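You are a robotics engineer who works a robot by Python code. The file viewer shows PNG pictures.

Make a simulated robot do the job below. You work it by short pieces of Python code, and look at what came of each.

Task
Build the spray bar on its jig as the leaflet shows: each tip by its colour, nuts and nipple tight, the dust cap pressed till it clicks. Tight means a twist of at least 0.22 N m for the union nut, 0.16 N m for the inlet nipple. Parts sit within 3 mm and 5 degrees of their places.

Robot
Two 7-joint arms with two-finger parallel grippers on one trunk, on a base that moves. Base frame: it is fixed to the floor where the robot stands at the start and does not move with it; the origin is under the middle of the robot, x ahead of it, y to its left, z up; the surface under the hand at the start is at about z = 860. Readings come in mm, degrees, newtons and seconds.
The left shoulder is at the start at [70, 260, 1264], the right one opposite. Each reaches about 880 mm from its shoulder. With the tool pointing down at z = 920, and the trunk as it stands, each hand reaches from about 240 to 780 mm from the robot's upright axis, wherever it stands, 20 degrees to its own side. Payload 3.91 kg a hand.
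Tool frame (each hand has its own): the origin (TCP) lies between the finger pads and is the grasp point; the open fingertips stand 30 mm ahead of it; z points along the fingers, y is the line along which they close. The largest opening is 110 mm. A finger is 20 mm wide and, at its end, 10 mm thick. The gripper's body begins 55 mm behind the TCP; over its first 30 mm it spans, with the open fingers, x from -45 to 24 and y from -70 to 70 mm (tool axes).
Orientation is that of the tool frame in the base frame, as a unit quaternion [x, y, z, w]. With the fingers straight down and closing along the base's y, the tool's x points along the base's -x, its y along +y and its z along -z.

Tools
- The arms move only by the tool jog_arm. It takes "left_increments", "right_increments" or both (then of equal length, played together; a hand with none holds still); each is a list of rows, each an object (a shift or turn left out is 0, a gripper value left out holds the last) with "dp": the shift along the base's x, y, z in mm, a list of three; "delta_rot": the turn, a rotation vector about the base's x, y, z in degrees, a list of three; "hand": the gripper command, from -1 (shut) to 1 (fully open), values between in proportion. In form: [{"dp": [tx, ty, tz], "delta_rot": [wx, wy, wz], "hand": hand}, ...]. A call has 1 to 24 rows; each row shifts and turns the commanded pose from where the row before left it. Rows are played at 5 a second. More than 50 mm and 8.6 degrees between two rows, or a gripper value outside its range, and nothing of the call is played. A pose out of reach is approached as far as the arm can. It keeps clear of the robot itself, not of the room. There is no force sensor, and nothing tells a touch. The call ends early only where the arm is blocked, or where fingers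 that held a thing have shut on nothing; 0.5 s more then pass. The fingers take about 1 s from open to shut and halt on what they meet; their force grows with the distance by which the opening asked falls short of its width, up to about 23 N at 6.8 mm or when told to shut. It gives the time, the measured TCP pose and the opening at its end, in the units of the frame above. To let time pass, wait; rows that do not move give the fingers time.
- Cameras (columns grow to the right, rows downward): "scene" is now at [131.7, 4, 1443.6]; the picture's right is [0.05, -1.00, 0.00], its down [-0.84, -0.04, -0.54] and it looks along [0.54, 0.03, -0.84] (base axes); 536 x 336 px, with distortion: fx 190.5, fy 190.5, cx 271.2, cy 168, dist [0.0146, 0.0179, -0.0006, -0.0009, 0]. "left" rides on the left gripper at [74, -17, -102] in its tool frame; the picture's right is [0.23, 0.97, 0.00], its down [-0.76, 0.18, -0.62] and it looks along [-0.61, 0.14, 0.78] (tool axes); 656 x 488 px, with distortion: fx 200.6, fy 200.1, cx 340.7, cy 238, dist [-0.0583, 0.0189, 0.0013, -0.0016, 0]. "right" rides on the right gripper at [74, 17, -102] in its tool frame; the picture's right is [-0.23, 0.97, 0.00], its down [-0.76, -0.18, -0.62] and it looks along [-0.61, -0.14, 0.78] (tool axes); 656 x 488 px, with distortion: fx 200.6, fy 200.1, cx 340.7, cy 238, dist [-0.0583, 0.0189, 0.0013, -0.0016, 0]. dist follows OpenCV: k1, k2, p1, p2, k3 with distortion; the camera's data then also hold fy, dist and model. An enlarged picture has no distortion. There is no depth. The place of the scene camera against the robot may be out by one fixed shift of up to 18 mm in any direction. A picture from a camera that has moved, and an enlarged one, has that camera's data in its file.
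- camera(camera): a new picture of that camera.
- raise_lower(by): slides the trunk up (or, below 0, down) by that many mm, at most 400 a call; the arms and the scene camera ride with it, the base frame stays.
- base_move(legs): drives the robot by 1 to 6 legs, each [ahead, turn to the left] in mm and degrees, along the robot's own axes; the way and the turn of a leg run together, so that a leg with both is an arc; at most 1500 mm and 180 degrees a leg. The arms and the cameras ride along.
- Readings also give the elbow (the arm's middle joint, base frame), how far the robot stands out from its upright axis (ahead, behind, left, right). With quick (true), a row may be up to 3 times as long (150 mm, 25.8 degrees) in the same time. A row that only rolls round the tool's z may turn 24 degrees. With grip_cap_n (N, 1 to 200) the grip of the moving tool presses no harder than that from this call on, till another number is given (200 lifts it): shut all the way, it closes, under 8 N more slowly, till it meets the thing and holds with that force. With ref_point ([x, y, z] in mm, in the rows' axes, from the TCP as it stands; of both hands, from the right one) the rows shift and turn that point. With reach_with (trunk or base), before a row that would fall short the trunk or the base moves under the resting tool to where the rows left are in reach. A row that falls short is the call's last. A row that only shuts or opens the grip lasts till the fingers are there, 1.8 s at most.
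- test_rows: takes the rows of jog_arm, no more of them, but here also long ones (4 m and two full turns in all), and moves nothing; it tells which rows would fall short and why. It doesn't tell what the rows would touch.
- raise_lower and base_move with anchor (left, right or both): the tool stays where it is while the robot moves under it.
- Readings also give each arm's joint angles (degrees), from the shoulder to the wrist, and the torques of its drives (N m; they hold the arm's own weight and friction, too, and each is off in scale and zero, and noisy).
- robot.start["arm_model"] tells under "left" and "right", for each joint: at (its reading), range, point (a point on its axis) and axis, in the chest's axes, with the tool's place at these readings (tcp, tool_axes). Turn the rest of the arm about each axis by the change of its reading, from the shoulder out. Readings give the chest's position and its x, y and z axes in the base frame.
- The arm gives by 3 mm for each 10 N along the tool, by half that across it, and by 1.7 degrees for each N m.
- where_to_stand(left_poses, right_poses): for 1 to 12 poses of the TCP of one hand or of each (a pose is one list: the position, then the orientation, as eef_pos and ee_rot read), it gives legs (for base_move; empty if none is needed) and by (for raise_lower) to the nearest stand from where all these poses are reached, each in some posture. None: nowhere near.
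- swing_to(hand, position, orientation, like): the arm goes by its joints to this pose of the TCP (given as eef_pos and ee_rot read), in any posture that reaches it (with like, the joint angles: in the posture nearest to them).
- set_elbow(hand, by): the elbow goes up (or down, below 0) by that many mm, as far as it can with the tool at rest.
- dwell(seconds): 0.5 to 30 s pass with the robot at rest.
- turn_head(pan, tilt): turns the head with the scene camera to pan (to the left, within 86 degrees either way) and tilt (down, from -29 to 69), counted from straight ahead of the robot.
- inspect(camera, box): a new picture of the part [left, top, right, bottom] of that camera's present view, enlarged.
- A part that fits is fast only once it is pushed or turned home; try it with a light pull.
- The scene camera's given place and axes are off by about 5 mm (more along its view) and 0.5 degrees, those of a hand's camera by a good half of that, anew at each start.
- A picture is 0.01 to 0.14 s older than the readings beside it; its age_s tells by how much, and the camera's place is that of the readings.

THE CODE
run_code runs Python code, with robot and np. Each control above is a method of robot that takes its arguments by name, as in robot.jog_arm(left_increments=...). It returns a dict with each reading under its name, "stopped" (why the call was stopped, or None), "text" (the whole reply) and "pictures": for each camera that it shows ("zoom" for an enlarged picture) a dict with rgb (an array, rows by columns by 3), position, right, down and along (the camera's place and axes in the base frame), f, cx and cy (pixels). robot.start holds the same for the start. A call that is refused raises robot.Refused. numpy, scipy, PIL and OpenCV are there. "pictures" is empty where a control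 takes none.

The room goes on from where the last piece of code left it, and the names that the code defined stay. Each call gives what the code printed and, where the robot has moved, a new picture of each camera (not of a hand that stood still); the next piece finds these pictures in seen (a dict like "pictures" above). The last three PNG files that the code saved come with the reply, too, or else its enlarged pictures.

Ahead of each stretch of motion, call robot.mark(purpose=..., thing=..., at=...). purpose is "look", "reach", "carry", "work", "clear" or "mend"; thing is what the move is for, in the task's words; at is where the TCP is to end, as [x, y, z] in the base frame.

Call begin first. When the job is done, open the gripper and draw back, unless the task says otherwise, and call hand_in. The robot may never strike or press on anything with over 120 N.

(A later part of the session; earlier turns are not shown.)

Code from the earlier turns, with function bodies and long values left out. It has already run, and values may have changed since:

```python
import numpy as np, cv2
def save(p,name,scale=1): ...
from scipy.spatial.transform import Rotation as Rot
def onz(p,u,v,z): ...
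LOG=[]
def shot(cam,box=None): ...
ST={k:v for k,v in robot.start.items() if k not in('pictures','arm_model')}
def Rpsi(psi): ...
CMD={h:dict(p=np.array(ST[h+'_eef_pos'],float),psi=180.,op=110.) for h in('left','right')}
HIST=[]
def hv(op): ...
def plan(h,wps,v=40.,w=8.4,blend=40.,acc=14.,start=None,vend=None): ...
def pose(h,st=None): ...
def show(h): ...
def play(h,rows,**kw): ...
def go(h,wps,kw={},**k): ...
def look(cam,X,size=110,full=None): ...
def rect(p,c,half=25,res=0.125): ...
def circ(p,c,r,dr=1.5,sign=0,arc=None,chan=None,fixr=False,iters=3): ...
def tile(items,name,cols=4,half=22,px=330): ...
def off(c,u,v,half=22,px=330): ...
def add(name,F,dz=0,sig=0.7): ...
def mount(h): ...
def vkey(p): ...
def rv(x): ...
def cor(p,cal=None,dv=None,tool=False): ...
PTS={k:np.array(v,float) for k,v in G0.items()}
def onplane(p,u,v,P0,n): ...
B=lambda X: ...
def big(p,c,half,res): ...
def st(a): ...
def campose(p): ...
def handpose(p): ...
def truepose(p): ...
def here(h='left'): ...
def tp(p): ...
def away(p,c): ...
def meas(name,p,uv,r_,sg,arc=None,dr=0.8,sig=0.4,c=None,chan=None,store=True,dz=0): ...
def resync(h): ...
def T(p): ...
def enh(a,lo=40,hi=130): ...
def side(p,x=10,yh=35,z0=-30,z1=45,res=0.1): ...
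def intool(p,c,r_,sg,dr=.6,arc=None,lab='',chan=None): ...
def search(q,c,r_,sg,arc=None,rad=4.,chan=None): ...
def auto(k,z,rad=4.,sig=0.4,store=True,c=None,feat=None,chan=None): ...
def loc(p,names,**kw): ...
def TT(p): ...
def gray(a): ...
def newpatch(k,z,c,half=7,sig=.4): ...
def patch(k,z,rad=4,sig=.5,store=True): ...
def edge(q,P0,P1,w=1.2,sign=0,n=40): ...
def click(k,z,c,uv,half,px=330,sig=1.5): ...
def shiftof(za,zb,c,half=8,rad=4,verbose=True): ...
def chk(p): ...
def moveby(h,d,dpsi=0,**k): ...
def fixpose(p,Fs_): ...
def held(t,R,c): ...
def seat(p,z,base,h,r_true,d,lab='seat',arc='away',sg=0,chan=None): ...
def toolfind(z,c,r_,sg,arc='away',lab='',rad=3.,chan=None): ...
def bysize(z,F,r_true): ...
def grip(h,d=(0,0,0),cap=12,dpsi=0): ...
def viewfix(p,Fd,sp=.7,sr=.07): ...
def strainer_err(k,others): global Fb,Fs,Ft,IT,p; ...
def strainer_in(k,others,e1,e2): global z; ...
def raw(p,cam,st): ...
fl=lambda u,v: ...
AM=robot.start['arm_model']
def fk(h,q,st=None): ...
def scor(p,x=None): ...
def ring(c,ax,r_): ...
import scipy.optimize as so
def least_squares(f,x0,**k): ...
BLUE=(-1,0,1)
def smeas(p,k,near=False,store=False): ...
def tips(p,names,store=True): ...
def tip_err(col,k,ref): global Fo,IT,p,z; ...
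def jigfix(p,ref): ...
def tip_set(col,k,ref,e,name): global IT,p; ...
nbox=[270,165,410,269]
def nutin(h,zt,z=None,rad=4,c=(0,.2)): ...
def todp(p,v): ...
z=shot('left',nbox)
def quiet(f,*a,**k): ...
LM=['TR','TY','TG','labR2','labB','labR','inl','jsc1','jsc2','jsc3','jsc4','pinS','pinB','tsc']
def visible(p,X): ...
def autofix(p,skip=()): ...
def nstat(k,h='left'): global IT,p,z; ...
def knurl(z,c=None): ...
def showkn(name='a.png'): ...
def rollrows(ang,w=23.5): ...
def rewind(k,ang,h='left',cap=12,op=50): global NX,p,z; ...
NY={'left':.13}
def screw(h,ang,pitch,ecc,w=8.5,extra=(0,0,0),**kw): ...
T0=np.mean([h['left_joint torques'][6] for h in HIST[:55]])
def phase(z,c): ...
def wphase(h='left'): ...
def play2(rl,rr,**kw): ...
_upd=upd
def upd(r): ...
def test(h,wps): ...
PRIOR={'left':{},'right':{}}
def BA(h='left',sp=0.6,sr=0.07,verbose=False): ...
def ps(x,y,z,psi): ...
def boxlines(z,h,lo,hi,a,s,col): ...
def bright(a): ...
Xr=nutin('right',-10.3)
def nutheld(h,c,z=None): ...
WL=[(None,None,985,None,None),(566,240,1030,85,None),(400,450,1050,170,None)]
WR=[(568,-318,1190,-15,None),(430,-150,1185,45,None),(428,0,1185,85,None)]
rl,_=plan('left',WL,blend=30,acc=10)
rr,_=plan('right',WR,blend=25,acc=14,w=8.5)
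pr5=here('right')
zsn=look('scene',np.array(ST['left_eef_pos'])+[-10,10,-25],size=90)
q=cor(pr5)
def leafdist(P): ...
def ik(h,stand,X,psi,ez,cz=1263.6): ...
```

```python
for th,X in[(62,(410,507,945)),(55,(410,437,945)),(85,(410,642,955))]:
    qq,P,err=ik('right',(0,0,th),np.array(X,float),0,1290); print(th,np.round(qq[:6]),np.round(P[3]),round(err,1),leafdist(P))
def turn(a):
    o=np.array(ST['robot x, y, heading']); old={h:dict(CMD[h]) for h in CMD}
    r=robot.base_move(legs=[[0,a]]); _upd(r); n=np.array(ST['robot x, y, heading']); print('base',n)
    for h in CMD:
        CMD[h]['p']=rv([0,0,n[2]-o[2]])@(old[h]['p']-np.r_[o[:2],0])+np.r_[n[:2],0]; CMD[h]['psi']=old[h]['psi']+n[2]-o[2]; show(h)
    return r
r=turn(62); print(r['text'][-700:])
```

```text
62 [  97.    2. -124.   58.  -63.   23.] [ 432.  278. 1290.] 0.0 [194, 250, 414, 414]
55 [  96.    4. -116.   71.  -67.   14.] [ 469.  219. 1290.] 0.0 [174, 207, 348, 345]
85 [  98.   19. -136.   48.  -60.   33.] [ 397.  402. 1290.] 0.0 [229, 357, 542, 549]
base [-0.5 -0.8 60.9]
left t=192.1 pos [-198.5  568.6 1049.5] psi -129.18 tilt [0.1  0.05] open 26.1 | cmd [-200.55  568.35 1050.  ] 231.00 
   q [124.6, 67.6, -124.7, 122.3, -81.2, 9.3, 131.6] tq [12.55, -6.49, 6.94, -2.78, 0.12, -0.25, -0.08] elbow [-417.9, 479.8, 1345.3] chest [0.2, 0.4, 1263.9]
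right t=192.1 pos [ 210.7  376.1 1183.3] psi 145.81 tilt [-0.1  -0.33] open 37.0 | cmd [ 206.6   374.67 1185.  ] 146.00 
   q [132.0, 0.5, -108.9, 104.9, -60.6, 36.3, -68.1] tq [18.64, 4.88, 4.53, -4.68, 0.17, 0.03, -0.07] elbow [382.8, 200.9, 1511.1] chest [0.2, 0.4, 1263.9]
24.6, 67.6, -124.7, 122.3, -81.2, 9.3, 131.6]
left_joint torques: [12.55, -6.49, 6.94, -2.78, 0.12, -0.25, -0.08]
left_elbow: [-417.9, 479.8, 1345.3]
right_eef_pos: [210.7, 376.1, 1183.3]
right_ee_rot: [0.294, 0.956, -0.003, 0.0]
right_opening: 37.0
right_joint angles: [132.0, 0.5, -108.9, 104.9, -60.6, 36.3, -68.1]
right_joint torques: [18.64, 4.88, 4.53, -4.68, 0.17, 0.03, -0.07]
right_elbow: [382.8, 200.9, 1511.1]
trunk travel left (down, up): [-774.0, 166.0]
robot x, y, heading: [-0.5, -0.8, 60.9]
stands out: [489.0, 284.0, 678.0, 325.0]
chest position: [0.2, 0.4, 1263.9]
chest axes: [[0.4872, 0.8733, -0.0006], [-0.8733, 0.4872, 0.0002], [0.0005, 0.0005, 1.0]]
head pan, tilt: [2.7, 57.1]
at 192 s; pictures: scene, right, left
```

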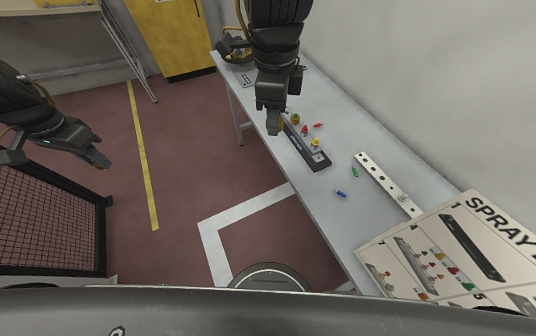

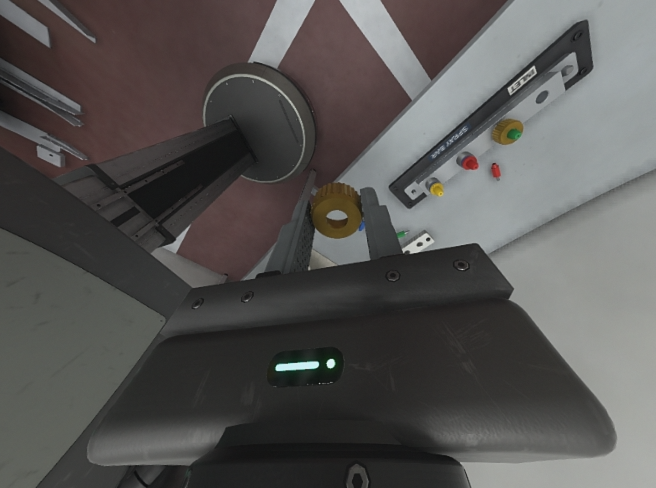

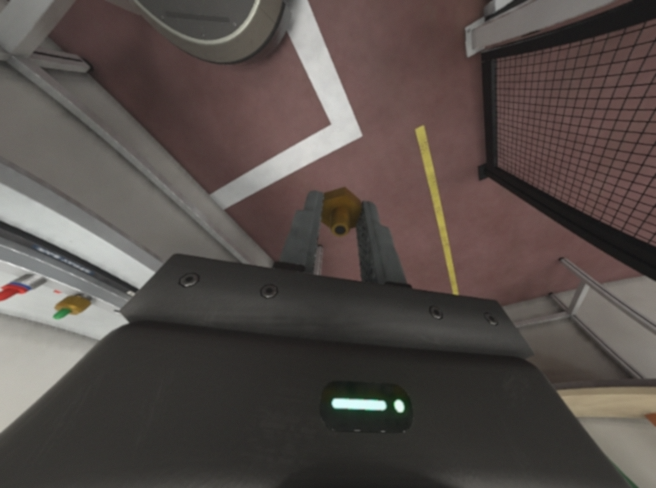

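```python
pr6=here('right'); IT=[]
for k in('inl','labR2','labB','labR'):
    try: patch(k,look('right',PTS[k],full=pr6),rad=12,store=False)
    except Exception as ex: print(k,'fail')
for k in('TR','TY','jsc2','jsc4'): auto(k,look('right',PTS[k],full=pr6),rad=8,store=False,chan={'TR':(1,0,0)}.get(k))
nutheld('right',Xr); tile(IT,'a.png',3)
```

```text
hand [ 210.52  375.38 1183.06] psi 145.75 tilt [-0.   -0.39] cam-cmd [ 3.75 -0.01 -2.18] reading-cmd [ 4.1   1.43 -1.7 ]
inl [378.19 633.11 873.81] d [-1.45  0.81] ncc 0.985
labR2 [377.45 519.04 873.66] d [-1.33  0.64] ncc 0.994
labB [378.42 492.95 873.68] d [-1.23  0.6 ] ncc 0.991
labR [378.42 474.89 873.69] d [-1.17  0.54] ncc 0.990
TR [407.66 506.92 951.5 ] d [-1.23  0.25] r 1.23 inl 1.00
TY [408.9 437.6 951.5] d [-1.13  0.18] r 1.24 inl 1.00
jsc2 [380.15 374.2  877.42] d [-1.2   0.49] r 2.25 inl 1.00
jsc4 [380.36 710.58 877.42] d [-1.43  0.91] r 2.30 inl 1.00
nut [ -0.08  -0.14 -10.11] r 16.99 inl 0.92
at 192 s; pictures: a.png
```

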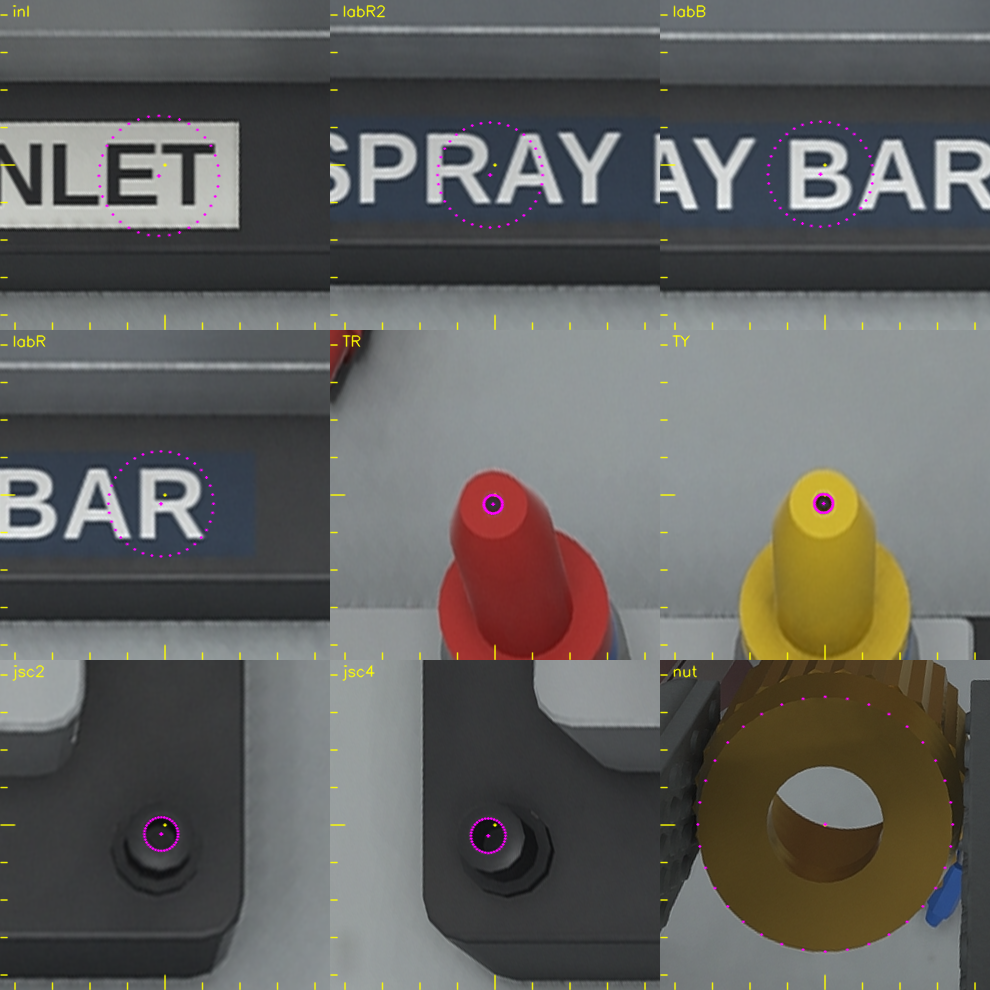

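```python
def store(L,sig=.6):
    for k,F in L.items():
        if k[0]!='T': add(k,F,0,sig)
for k in LM: PRIOR['right'][k]=(PTS[k].copy(),np.full(3,.01))
t,R,L=autofix(pr6,skip=('TG',)); print(list(L)); store(L)
CMD['right']['p']=np.array([209.5,375.3,1185.]);CMD['right']['psi']=145.8
W=[(409.3,506.9,1045,182,None),(409.3,506.9,992,185,None)]
assert test('right',W+[(None,None,945,None),(None,None,945,-135)])
r=go('right',W,blend=30,acc=10)
p=here('right'); IT=[]; t,R,L=autofix(p,skip=('TG','TR')); print(list(L)); store(L); BA('right'); t,R=tp(p)
F=nutheld('right',Xr); NX=bysize(LOG[-1],F,17.); print(NX); e=PTS['JR']-held(t,R,NX-[0,0,22]); print('err',e)
```

```text
['TR', 'TY', 'labR2', 'labB', 'labR', 'inl', 'jsc1', 'jsc2', 'jsc3', 'jsc4', 'pinS', 'tsc']
every row is in reach
right t=195.0 pos [410.  506.1 988.5] psi -175.41 tilt [ 0.13 -0.34] open 37.0 | cmd [409.3 506.9 992. ] 185.00 
   q [105.2, -1.0, -135.6, 62.9, -54.0, 33.4, -145.3] tq [27.69, 0.75, 3.24, -4.06, 0.11, -0.03, 0.0] elbow [415.8, 270.5, 1342.1] chest [0.1, 0.1, 1264.4]
hand [410.1  505.24 988.66] psi -175.46 tilt [ 0.2 -0.3] cam-cmd [ 0.9  -2.52 -3.19] reading-cmd [ 0.7 -0.8 -3.5]
['TY', 'labR2', 'labB', 'labR', 'inl', 'jsc1', 'jsc2', 'jsc3', 'jsc4', 'tsc']
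cal [ 0.55  3.4  -4.65  0.17 -0.24 -0.02] sd [0.26 0.19 0.33 0.05 0.06 0.04] cost 15.6 fing [ 9.83 29.44 56.13 40.91 28.89]
true [410.78 505.86 988.86] psi -175.44 tilt [ 0.2  -0.34] true-cmd [ 1.48 -1.04 -3.14]
nut [ -0.01  -0.15 -10.11] r 16.93 inl 0.93
[ -0.31  -0.07 -10.57]
err [ -1.73   1.34 -32.8 ]
at 195 s; pictures: scene, right, 832_zoom.png, 833_zoom.png, 834_zoom.png
```

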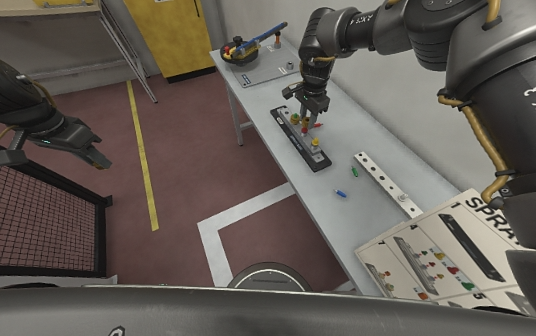

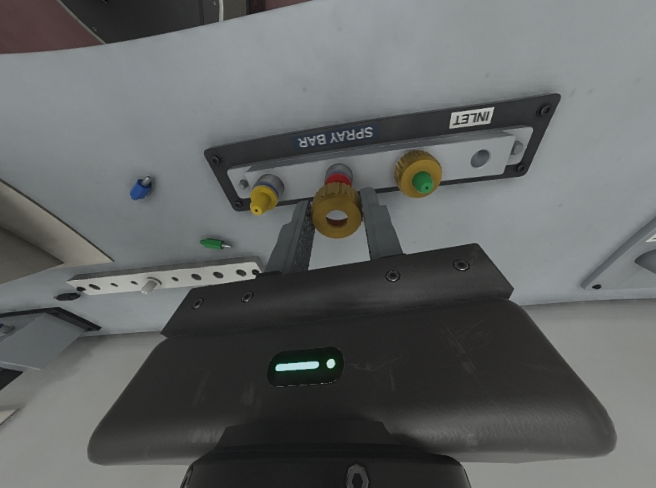

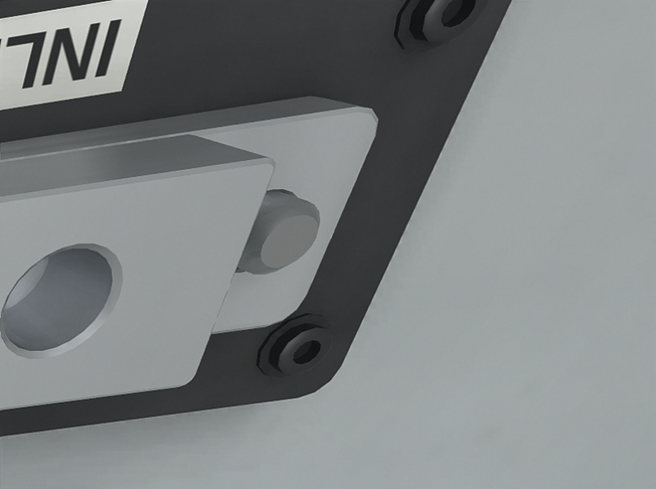

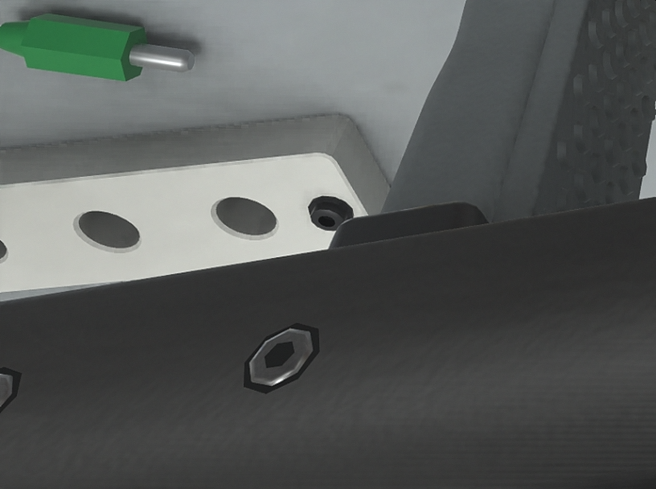

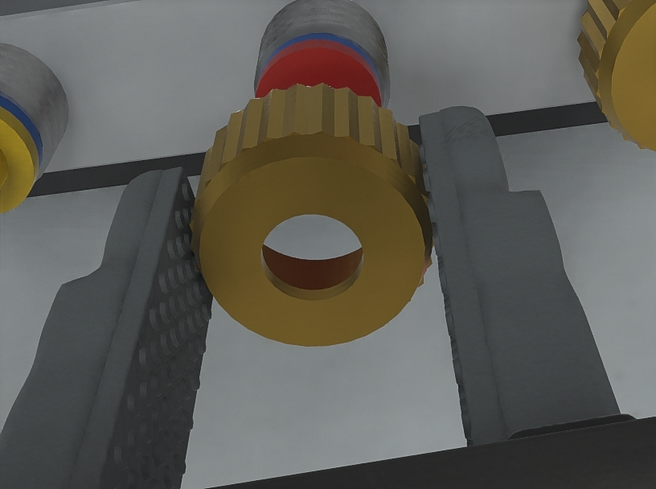

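```python
NY['right']=-.1; NX=np.array([-.2,-.1,-10.4])
def nutdown(h,k,t,c,dpsi=0):
    tgt=PTS[k]+[-.25,0,0]; e=tgt-c; c0=CMD[h]['p']
    go(h,[tuple(c0+[e[0]*.9,e[1]*.9,-7])+(CMD[h]['psi']+dpsi*.5,None),(None,None,c0[2]-(c[2]-951.5),CMD[h]['psi']+dpsi,None)],v=8,acc=4,blend=3)
    t,c=nstat(k,h); e=tgt-c; assert np.linalg.norm(e[:2])<2.5
    play(h,[{'dp':[e[0]*.75,e[1]*.75,-1.5]},{'dp':[0,0,-(c[2]-947.5-1.5)]}]); t,c=nstat(k,h); e=tgt-c; assert np.linalg.norm(e[:2])<1.3
    D=c[2]-941.2+1.0
    play(h,[{'dp':[e[0]*.6,e[1]*.6,-D*.2]},{'dp':[0,0,-D*.3]},{'dp':[0,0,-D*.3]},{'dp':[0,0,-D*.2]}]); return nstat(k,h)
t,c=nutdown('right','JR',t,held(t,R,NX),dpsi=17)
save(z,'b.png',1.5); save(look('scene',PTS['JR']+[-10,0,10],size=90),'c.png',1.8)
```

```text
right t=196.5 pos [410.5 506.3 962.2] psi -158.10 tilt [ 0.38 -0.16] open 37.0 | cmd [407.69 507.97 965.04] 202.00 
   q [103.8, -2.4, -140.3, 63.2, -47.8, 33.2, -158.9] tq [27.89, 0.77, 2.76, -4.38, 0.09, -0.04, -0.01] elbow [414.4, 274.2, 1332.1] chest [0.2, 0.0, 1264.4]
psi 202.0 nut top [  1.32   0.19 952.19] true-cmd [ 2.86 -0.82 -2.45] in tool [-0.2 -0.1] r 16.97 tip [1.8  0.05] ['TY', 'TG', 'labR2', 'labB', 'labR', 'inl', 'jsc1', 'jsc2', 'jsc3', 'jsc4', 'pinS', 'tsc'] 
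    tq [27.89, 0.77, 2.76, -4.38, 0.09, -0.04, -0.01] op 37.0 q7 -158.9 psi err -0.10
psi 202.0 nut top [ -0.44   0.32 947.22] true-cmd [ 2.27 -0.56 -2.74] in tool [-0.21 -0.1 ] r 16.97 tip [0.03 0.45] ['TY', 'TG', 'labR2', 'labB', 'labR', 'inl', 'jsc1', 'jsc2', 'jsc3', 'jsc4', 'tsc'] 
    tq [27.29, 1.17, 2.94, -4.06, 0.16, -0.02, -0.02] op 37.0 q7 -158.6 psi err -0.21
psi 202.0 nut top [ -0.04   0.02 941.21] true-cmd [ 2.58 -0.67 -1.73] in tool [-0.18 -0.11] r 16.99 tip [-0.03 -0.34] ['TY', 'TG', 'labR2', 'labB', 'labR', 'inl', 'jsc1', 'jsc2', 'jsc3', 'jsc4', 'tsc'] 
    tq [26.08, 0.12, 2.56, -4.68, 0.44, -0.23, -0.07] op 37.0 q7 -158.7 psi err -0.21
at 198 s; pictures: scene, right, b.png, c.png
```

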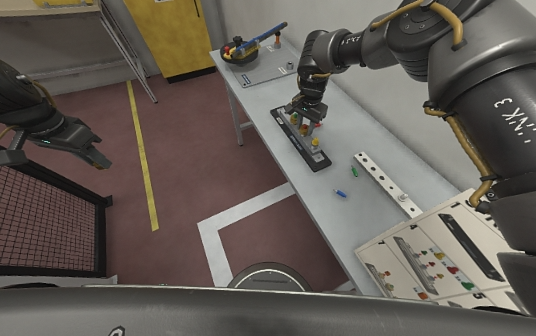

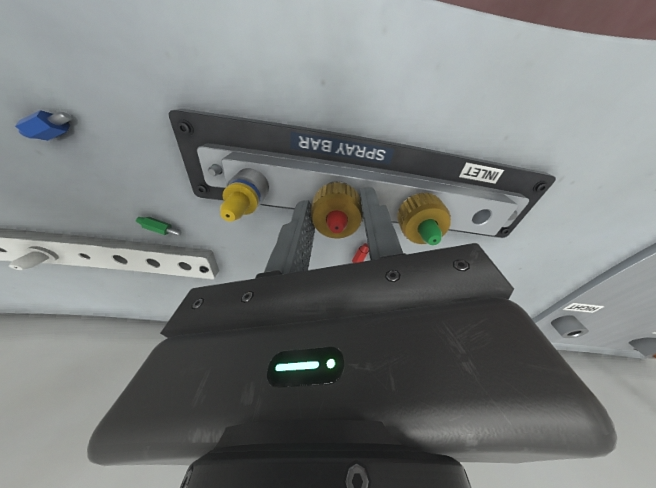

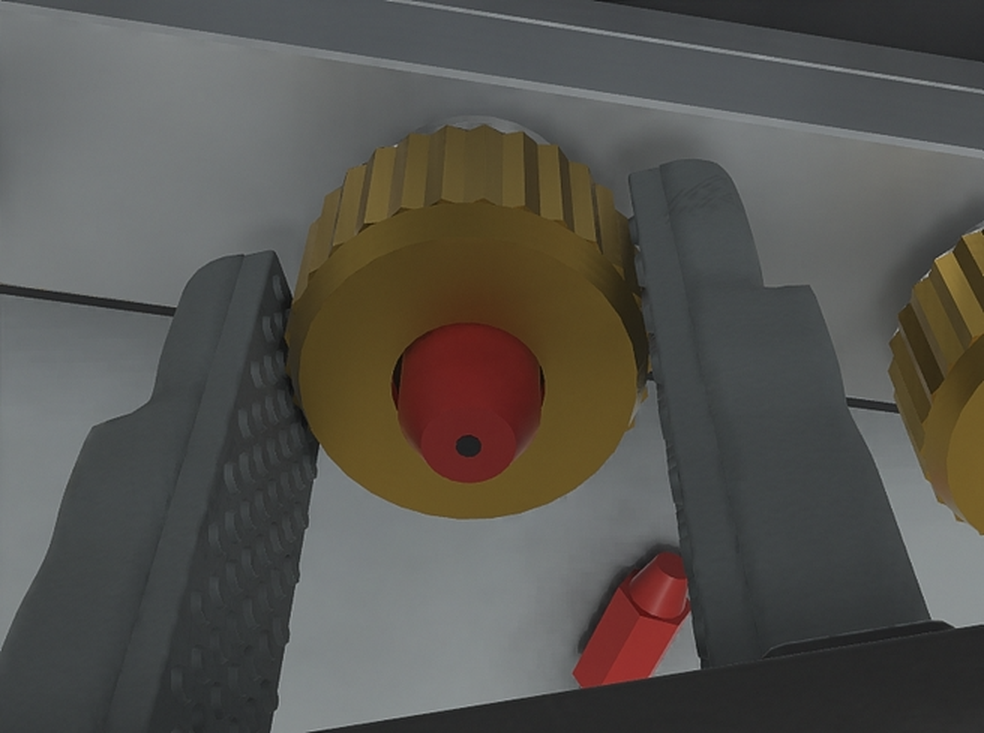

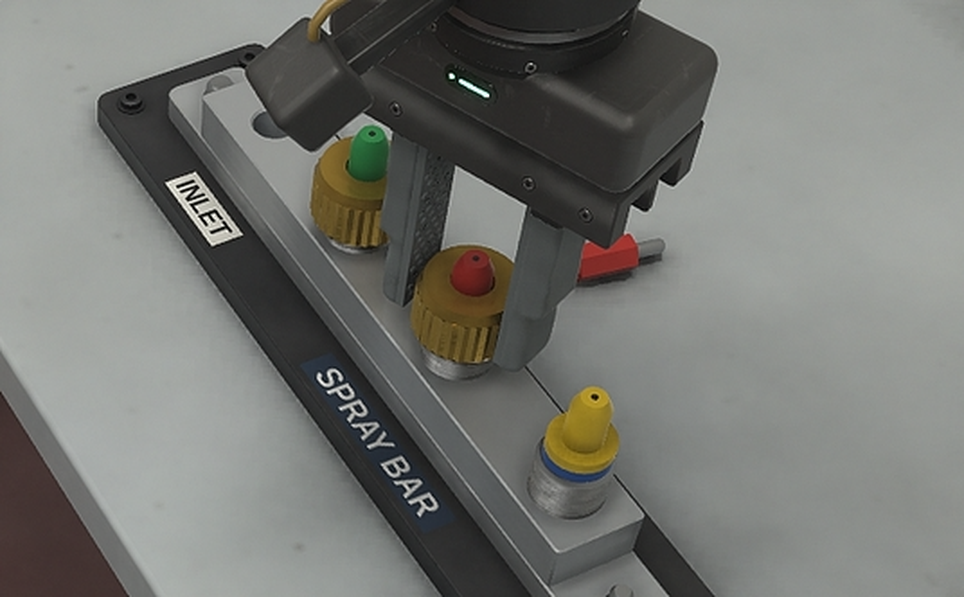

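```python
robot.mark(purpose='work',thing='union nut',at=[409.6,506.9,945])
KN=[knurl(z)]
screw('right',322,2.15,NX,w=15,extra=(0,0,-.4)); t,c=nstat('JR','right'); KN.append(knurl(z))
t,R,L=autofix(p,skip=('TG','TR')); store(L); BA('right')
showkn(); save(z,'b.png',1.5); save(look('scene',PTS['JR']+[-10,0,10],size=90),'c.png',1.8)
```

```text
psi -120.0 nut top [ -0.01   0.02 939.48] true-cmd [ 2.72 -0.59 -1.14] in tool [-0.16 -0.11] r 16.99 tip [-0.12 -0.44] ['TY', 'labR2', 'labB', 'labR', 'inl', 'jsc1', 'pinS', 'tsc'] 
    tq [26.47, -1.82, 4.35, -1.47, 0.85, -0.03, 0.05] op 37.3 q7 140.8 psi err -0.25
cal [ 0.45  3.36 -4.62  0.17 -0.22 -0.02] sd [0.24 0.17 0.29 0.04 0.05 0.04] cost 20.1 fing [ 9.82 29.41 56.1  40.89 28.87]
at 203 s; pictures: scene, right, a.png, b.png, c.png
```

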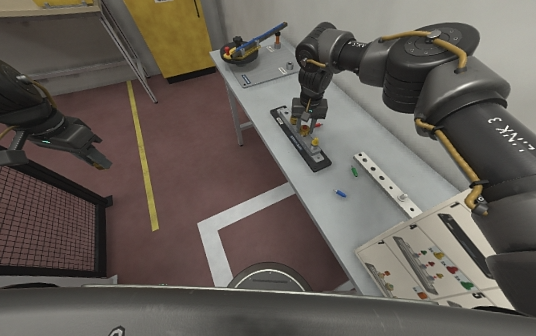

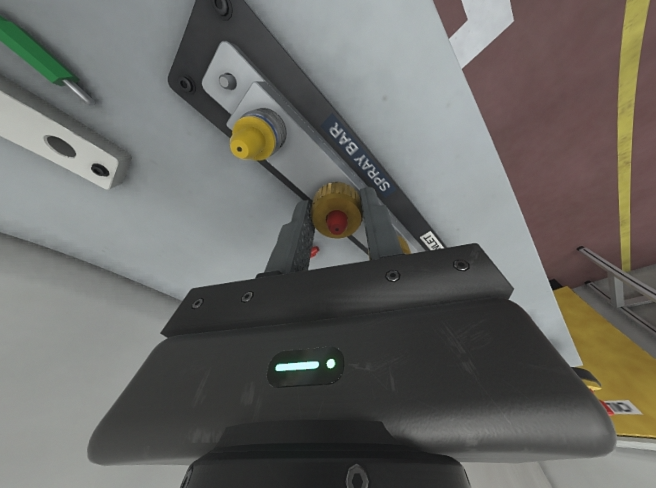

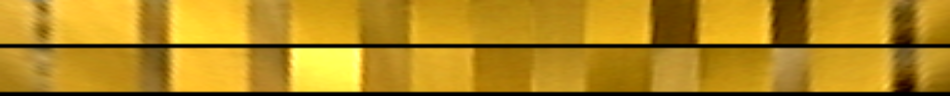

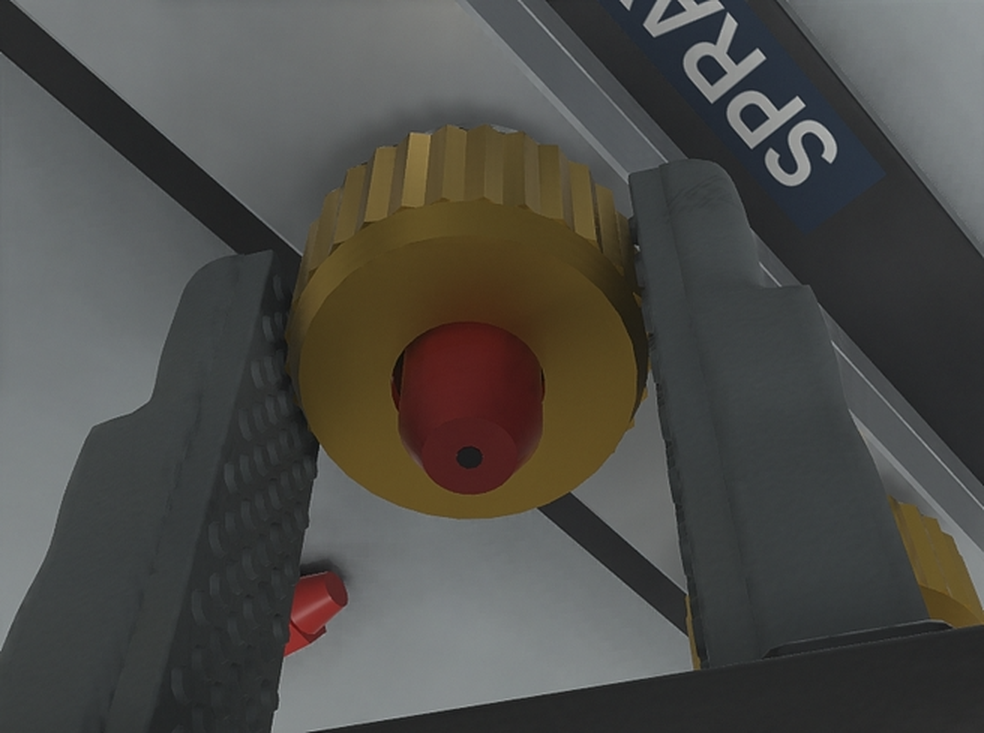

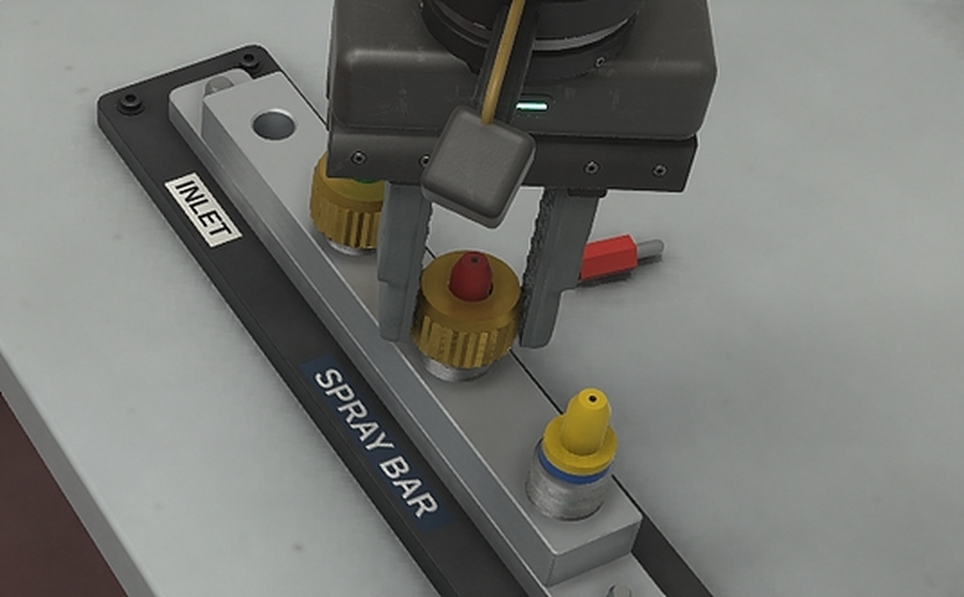

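```python
T0r=np.mean([h['right_joint torques'][6] for h in HIST[:60]]); print(T0r)
for i in range(2):
    rewind('JR',270,h='right',cap=200)
    screw('right',270,2.0,NX,w=15); t,c=nstat('JR','right'); KN.append(knurl(z)); print(ST['right_elbow'])
    if abs(ST['right_joint torques'][6]-T0r)>.2: break
showkn(); save(z,'b.png',1.5); save(look('scene',PTS['JR']+[-10,0,10],size=90),'c.png',1.8)
```

```text
-0.047499999999999994
open: nut in tool [ 0.24 -0.35 -9.43] nut top [ -0.38  -0.4  939.38] axis err [0.28 0.74]
gripped 37.2 [25.75, -0.69, 3.16, -2.95, -0.11, 0.47, -0.03]
NX [-0.08 -0.03 -9.43] 17.021593563517303
psi -120.0 nut top [  0.04   0.08 937.69] true-cmd [ 2.65 -0.27 -2.39] in tool [-0.04 -0.01] r 17.03 tip [ 0.14 -0.35] ['TY', 'labR2', 'labB', 'labR', 'inl', 'jsc1', 'pinS', 'tsc'] 
    tq [26.96, -2.31, 4.99, -1.89, 0.61, 0.29, -0.02] op 37.2 q7 142.8 psi err -0.51
[430.3, 275.3, 1264.9]
open: nut in tool [-0.61 -0.57 -8.62] nut top [ -0.42  -0.51 937.87] axis err [1.17 0.62]
gripped 37.1 [27.45, 0.86, 2.23, -3.97, -0.33, -0.26, -0.03]
NX [-0.55  0.03 -8.62] 17.066357887234595
psi -120.0 nut top [  0.55   0.08 935.9 ] true-cmd [ 1.79 -0.49 -3.5 ] in tool [-0.52  0.  ] r 17.08 tip [-0.32 -0.47] ['TY', 'labR2', 'labB', 'labR', 'inl', 'jsc1', 'pinS', 'tsc'] 
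    tq [29.21, 1.01, 3.83, -2.81, -0.04, -0.63, 0.02] op 37.1 q7 140.9 psi err -0.25
[434.0, 272.2, 1257.6]
at 221 s; pictures: scene, right, a.png, b.png, c.png
```

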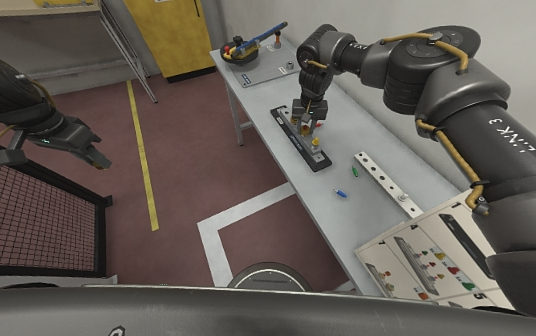

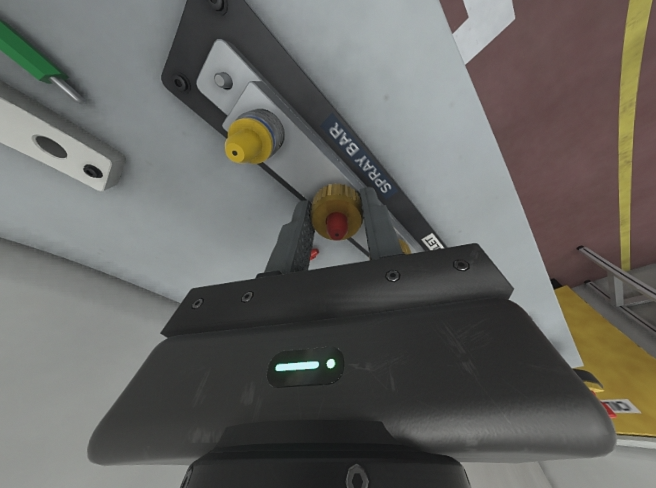

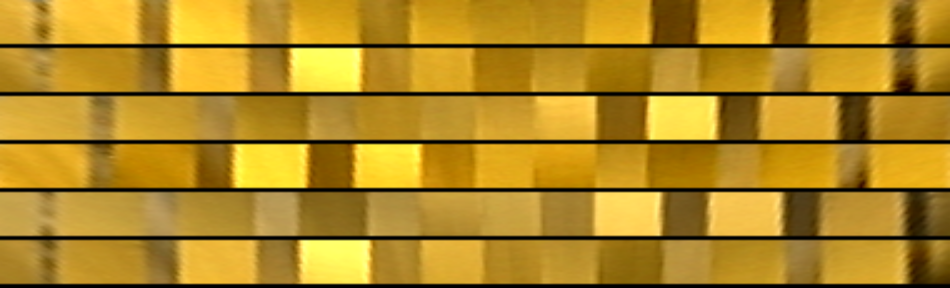

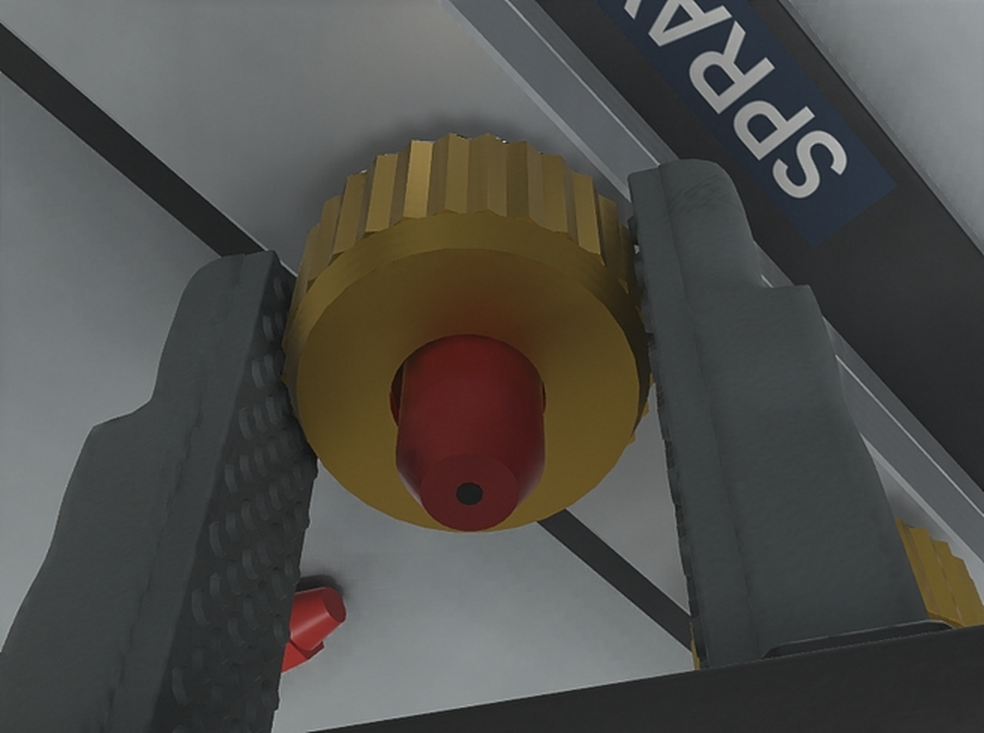

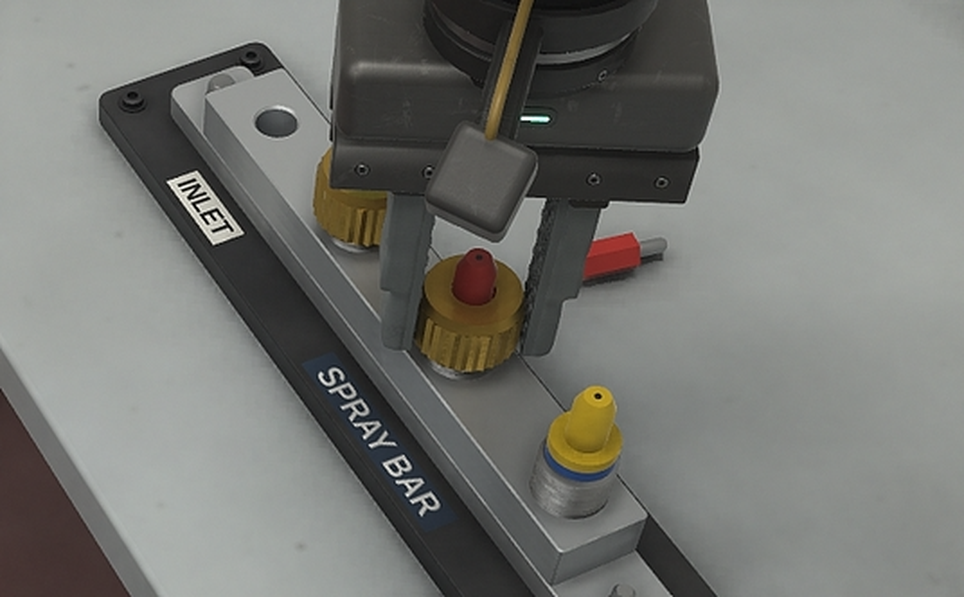

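```python
TZ={'left':T0,'right':T0r}
def twist(h): return (TZ[h]-ST[h+'_joint torques'][6])*(1 if h=='left' else -1)
def tighten(h,k,first,n=9,step=8,goal=.34):
    screw(h,first,2.0,NX,w=15,extra=(0,0,-.8)); t,c=nstat(k,h); KN.append(knurl(z)); print('   twist %.2f'%twist(h),'phase %.2f'%wphase(h))
    for i in range(n):
        if twist(h)>goal: break
        screw(h,step,2,NX,w=4); t,c=nstat(k,h); KN.append(knurl(z)); print('   twist %.2f'%twist(h),'phase %.2f'%wphase(h))
    showkn(); save(z,'b.png',1.5); save(look('scene',PTS[k]+[-10,0,10],size=90),'c.png',1.8)
rewind('JR',300,h='right',cap=200)
tighten('right','JR',215)
```

```text
open: nut in tool [ 0.5  -0.28 -8.79] nut top [  0.21  -0.2  936.29] axis err [-0.73  0.38]
gripped 37.0 [27.17, -0.13, 3.19, -3.87, 0.25, 0.15, -0.09]
NX [ 0.5  -0.04 -8.79] 17.022857535454637
psi -35.0 nut top [  0.35   0.09 935.43] true-cmd [ 2.44 -0.06 -1.8 ] in tool [ 0.51 -0.06] r 17.01 tip [-0.09  0.04] ['TY', 'jsc2', 'jsc3', 'pinS'] 
    tq [27.87, -1.07, 4.96, -2.2, 1.27, 0.0, 0.05] op 37.0 q7 58.0 psi err -0.28
   twist 0.10 phase 5.09
psi -43.0 nut top [  0.6    0.04 935.42] true-cmd [ 2.64 -0.08 -1.77] in tool [ 0.54 -0.06] r 17.02 tip [-0.08  0.  ] ['TY', 'jsc2', 'pinS'] 
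    tq [27.65, -0.36, 4.23, -2.05, 0.22, -0.08, 0.2] op 37.0 q7 66.1 psi err 0.44
   twist 0.25 phase 3.47
psi -51.0 nut top [  0.74   0.1  935.81] true-cmd [ 2.04  0.72 -1.33] in tool [1.56 0.05] r 16.99 tip [0.76 0.1 ] ['TY', 'jsc2', 'pinS'] 
    tq [26.81, -0.33, 4.18, -2.11, 0.12, 0.3, 0.27] op 37.4 q7 72.6 psi err 0.43
   twist 0.32 phase 5.70
psi -59.0 nut top [  0.58   0.11 936.08] true-cmd [ 2.34  0.54 -1.02] in tool [ 1.15 -0.09] r 17.03 tip [ 0.11 -0.  ] ['TY', 'pinS'] 
    tq [26.41, -0.44, 4.07, -1.35, -0.37, 0.39, 0.21] op 37.4 q7 80.8 psi err 0.33
   twist 0.26 phase 5.39
psi -67.0 nut top [  0.26   0.14 935.02] true-cmd [ 2.22  0.22 -2.04] in tool [ 0.72 -0.04] r 17.06 tip [ 0.47 -0.17] ['TY', 'labB', 'pinS'] 
    tq [26.05, -0.72, 4.4, -0.98, -0.29, 0.52, -0.02] op 36.5 q7 89.7 psi err 0.00
   twist 0.03 phase 5.23
psi -75.0 nut top [  0.04   0.33 933.99] true-cmd [ 2.01  0.3  -3.01] in tool [0.64 0.  ] r 17.06 tip [ 1.17 -0.41] ['TY', 'labB', 'labR'] 
    tq [26.34, -0.75, 4.18, -1.26, -0.17, 0.65, 0.42] op 36.6 q7 97.0 psi err 0.69
   twist 0.47 phase 3.27
at 234 s; pictures: scene, right, a.png, b.png, c.png
```

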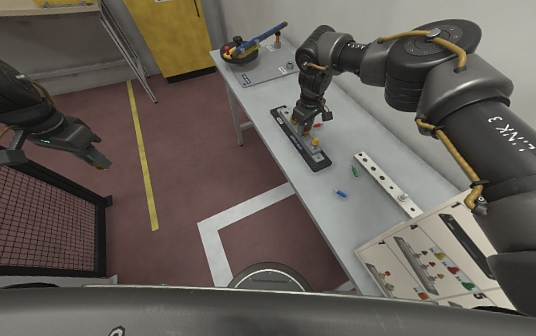

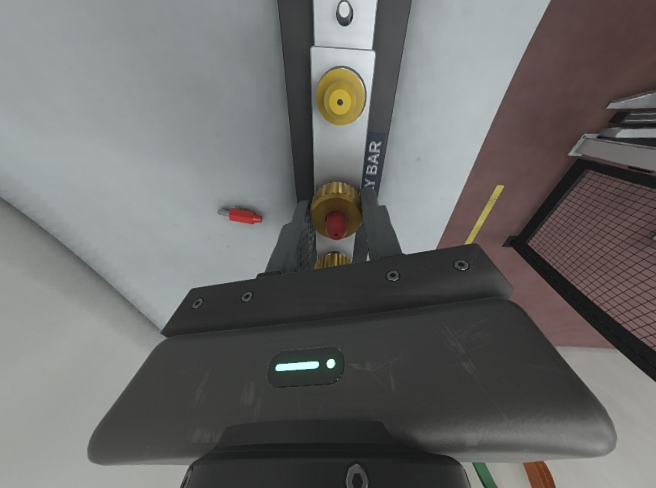

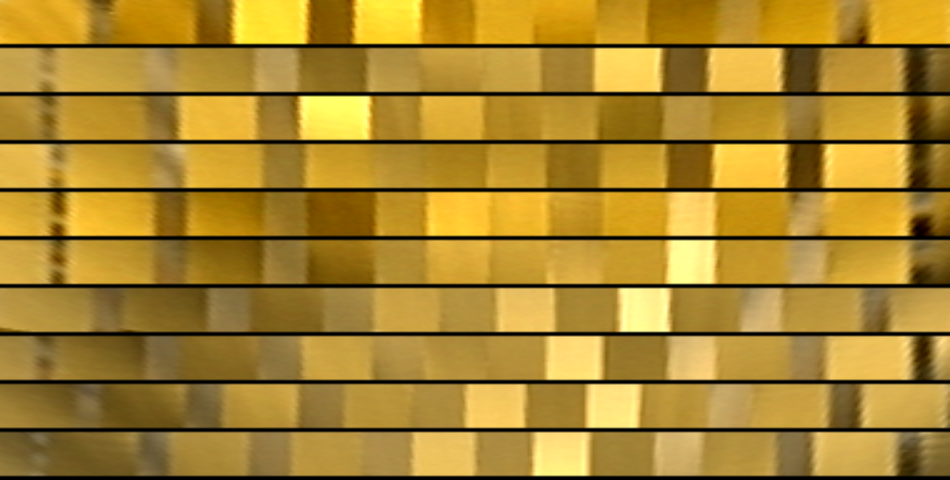

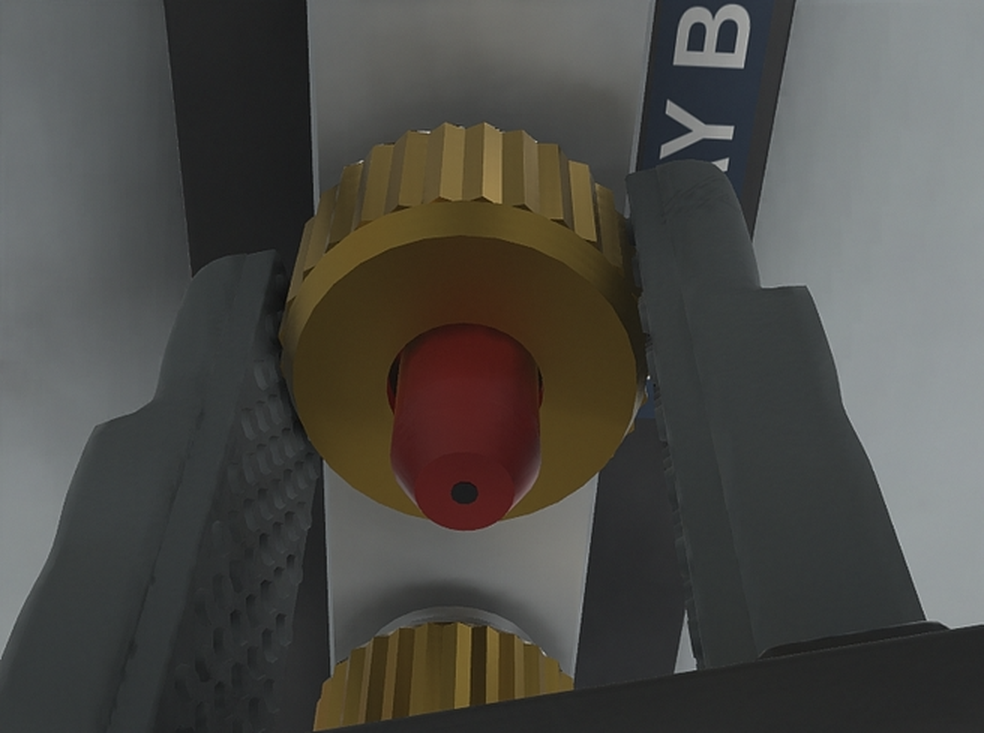

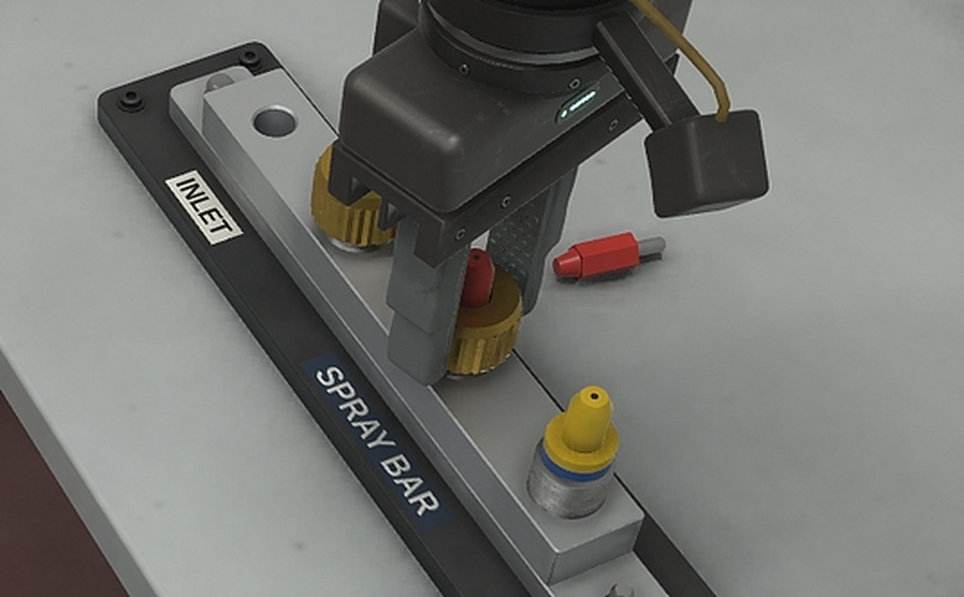

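```python
def heading(): a=ST['chest axes'][0]; return np.degrees(np.arctan2(a[1],a[0]))
def turn(a):
    h0=heading(); old={h:dict(CMD[h]) for h in CMD}; m0={h:pose(h)[0] for h in CMD}
    r=robot.base_move(legs=[[0,a]]); _upd(r); d=heading()-h0; print('base',ST['robot x, y, heading'],'turned %.2f'%d)
    for h in CMD:
        CMD[h]['p']=pose(h)[0]+rv([0,0,d])@(old[h]['p']-m0[h]); CMD[h]['psi']=old[h]['psi']+d; show(h)
    return r
Q=rv([0,0,51])@np.array([441.7,-428,0])
W=[(None,None,1030,-60,None),(Q[0],Q[1],1182,51,56)]
assert test('right',W)
robot.mark(purpose='clear',thing='union nut',at=[409.6,506.9,1030])
play('right',[{'hand':hv(50)}])
robot.mark(purpose='reach',thing='union nut',at=[441.7,-425.8,894.5])
go('right',W,blend=35,acc=12); print(ST['stands out'])
assert pose('right')[0][2]>1172
turn(-52); p=here('right')
IT=[]; L=loc(p,['nut2','csc1'],rad=6,store=False); tile(IT,'a.png')
```

```text
right hand would fall short: row 2 (row 2: joint 3, 5 at its end (1 is at the shoulder); short by 32.0 mm and 7.0 degrees; another posture of the arm reaches the last pose; with reach_with the robot looks for a place from which the rows are in reach)
Traceback (most recent call last):
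  File "code102", line 11, in <module>
    assert test('right',W)
           ~~~~^^^^^^^^^^^
AssertionError
at 234 s; pictures: scene
```

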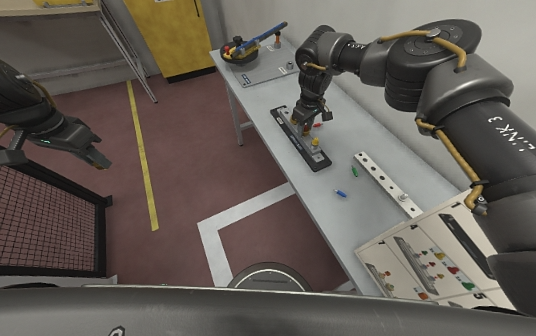

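```python
for th in(5,0,-5):
    Q=rv([0,0,61-th])@np.array([441.7,-428,0]); print(th,Q)
    test('right',[(None,None,1030,-60,None),(Q[0],Q[1],1180,61-th,56)])
```

```text
5 [601.82 126.85   0.  ]
every row is in reach
0 [588.48 178.82   0.  ]
every row is in reach
-5 [570.65 229.43   0.  ]
every row is in reach
at 234 s; pictures: scene
```

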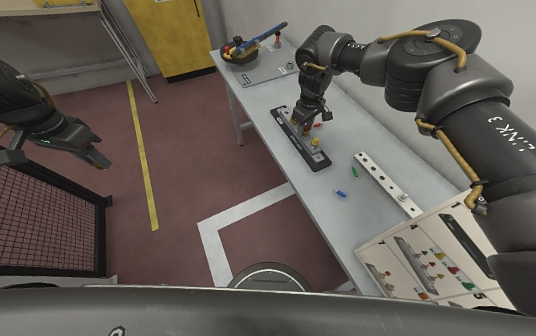

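```python
Q=rv([0,0,61])@np.array([441.7,-428,0]); W=[(None,None,1030,-60,None),(Q[0],Q[1],1182,61,56)]
assert test('right',W)
robot.mark(purpose='clear',thing='union nut',at=[409.6,506.9,1030])
play('right',[{'hand':hv(50)}])
robot.mark(purpose='reach',thing='union nut',at=[441.7,-425.8,894.5])
go('right',W,blend=35,acc=12); print(ST['stands out'])
assert pose('right')[0][2]>1172
save(look('scene',PTS['JR']+[-10,0,10],size=90),'c.png',1.8)
turn(-62); p=here('right')
IT=[]; L=loc(p,['nut2','csc1'],rad=6,store=False); tile(IT,'a.png')
```

```text
every row is in reach
right t=238.8 pos [ 589.   179.4 1178.3] psi 61.08 tilt [-0.47  0.12] open 56.6 | cmd [ 588.48  178.82 1182.  ] 61.00 
   q [145.1, 52.4, -135.9, 111.7, -80.0, 29.2, -41.4] tq [14.88, -10.76, 5.47, -3.13, 0.02, -0.03, 0.02] elbow [589.0, -65.0, 1451.5] chest [0.1, -0.5, 1264.1]
[545.0, 284.0, 678.0, 630.0]
base [0.9, 3.5, -1.0] turned -61.83
left t=242.0 pos [ 409.7  443.6 1048.1] psi 168.98 tilt [ 0.22 -0.14] open 26.1 | cmd [ 408.06  445.5  1050.4 ] 169.17 
   q [124.9, 67.5, -125.4, 122.3, -80.8, 9.3, 131.5] tq [12.77, -6.51, 6.99, -2.72, 0.16, -0.25, -0.07] elbow [225.3, 597.6, 1345.6] chest [0.0, 1.7, 1264.7]
right t=242.0 pos [ 436.5 -435.2 1178.5] psi -0.92 tilt [-0.11  0.46] open 56.6 | cmd [ 435.74 -435.01 1182.2 ] -0.83 
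   q [145.0, 52.3, -135.7, 111.4, -80.2, 29.3, -41.5] tq [14.9, -10.84, 5.33, -3.13, 0.09, 0.01, 0.04] elbow [219.1, -554.3, 1455.0] chest [0.0, 1.7, 1264.7]
hand [ 436.3  -435.4  1179.08] psi -0.97 tilt [-0.18  0.47] cam-cmd [ 0.35 -0.59 -2.53] reading-cmd [ 0.76 -0.19 -3.7 ]
nut2 [ 442.25 -425.99  883.65] d [ 0.63 -0.04] r 7.68 inl 1.00
csc1 [ 538.17 -418.59  870.47] d [0.48 0.02] r 2.30 inl 1.00
at 242 s; pictures: scene, right, left, c.png, a.png
```

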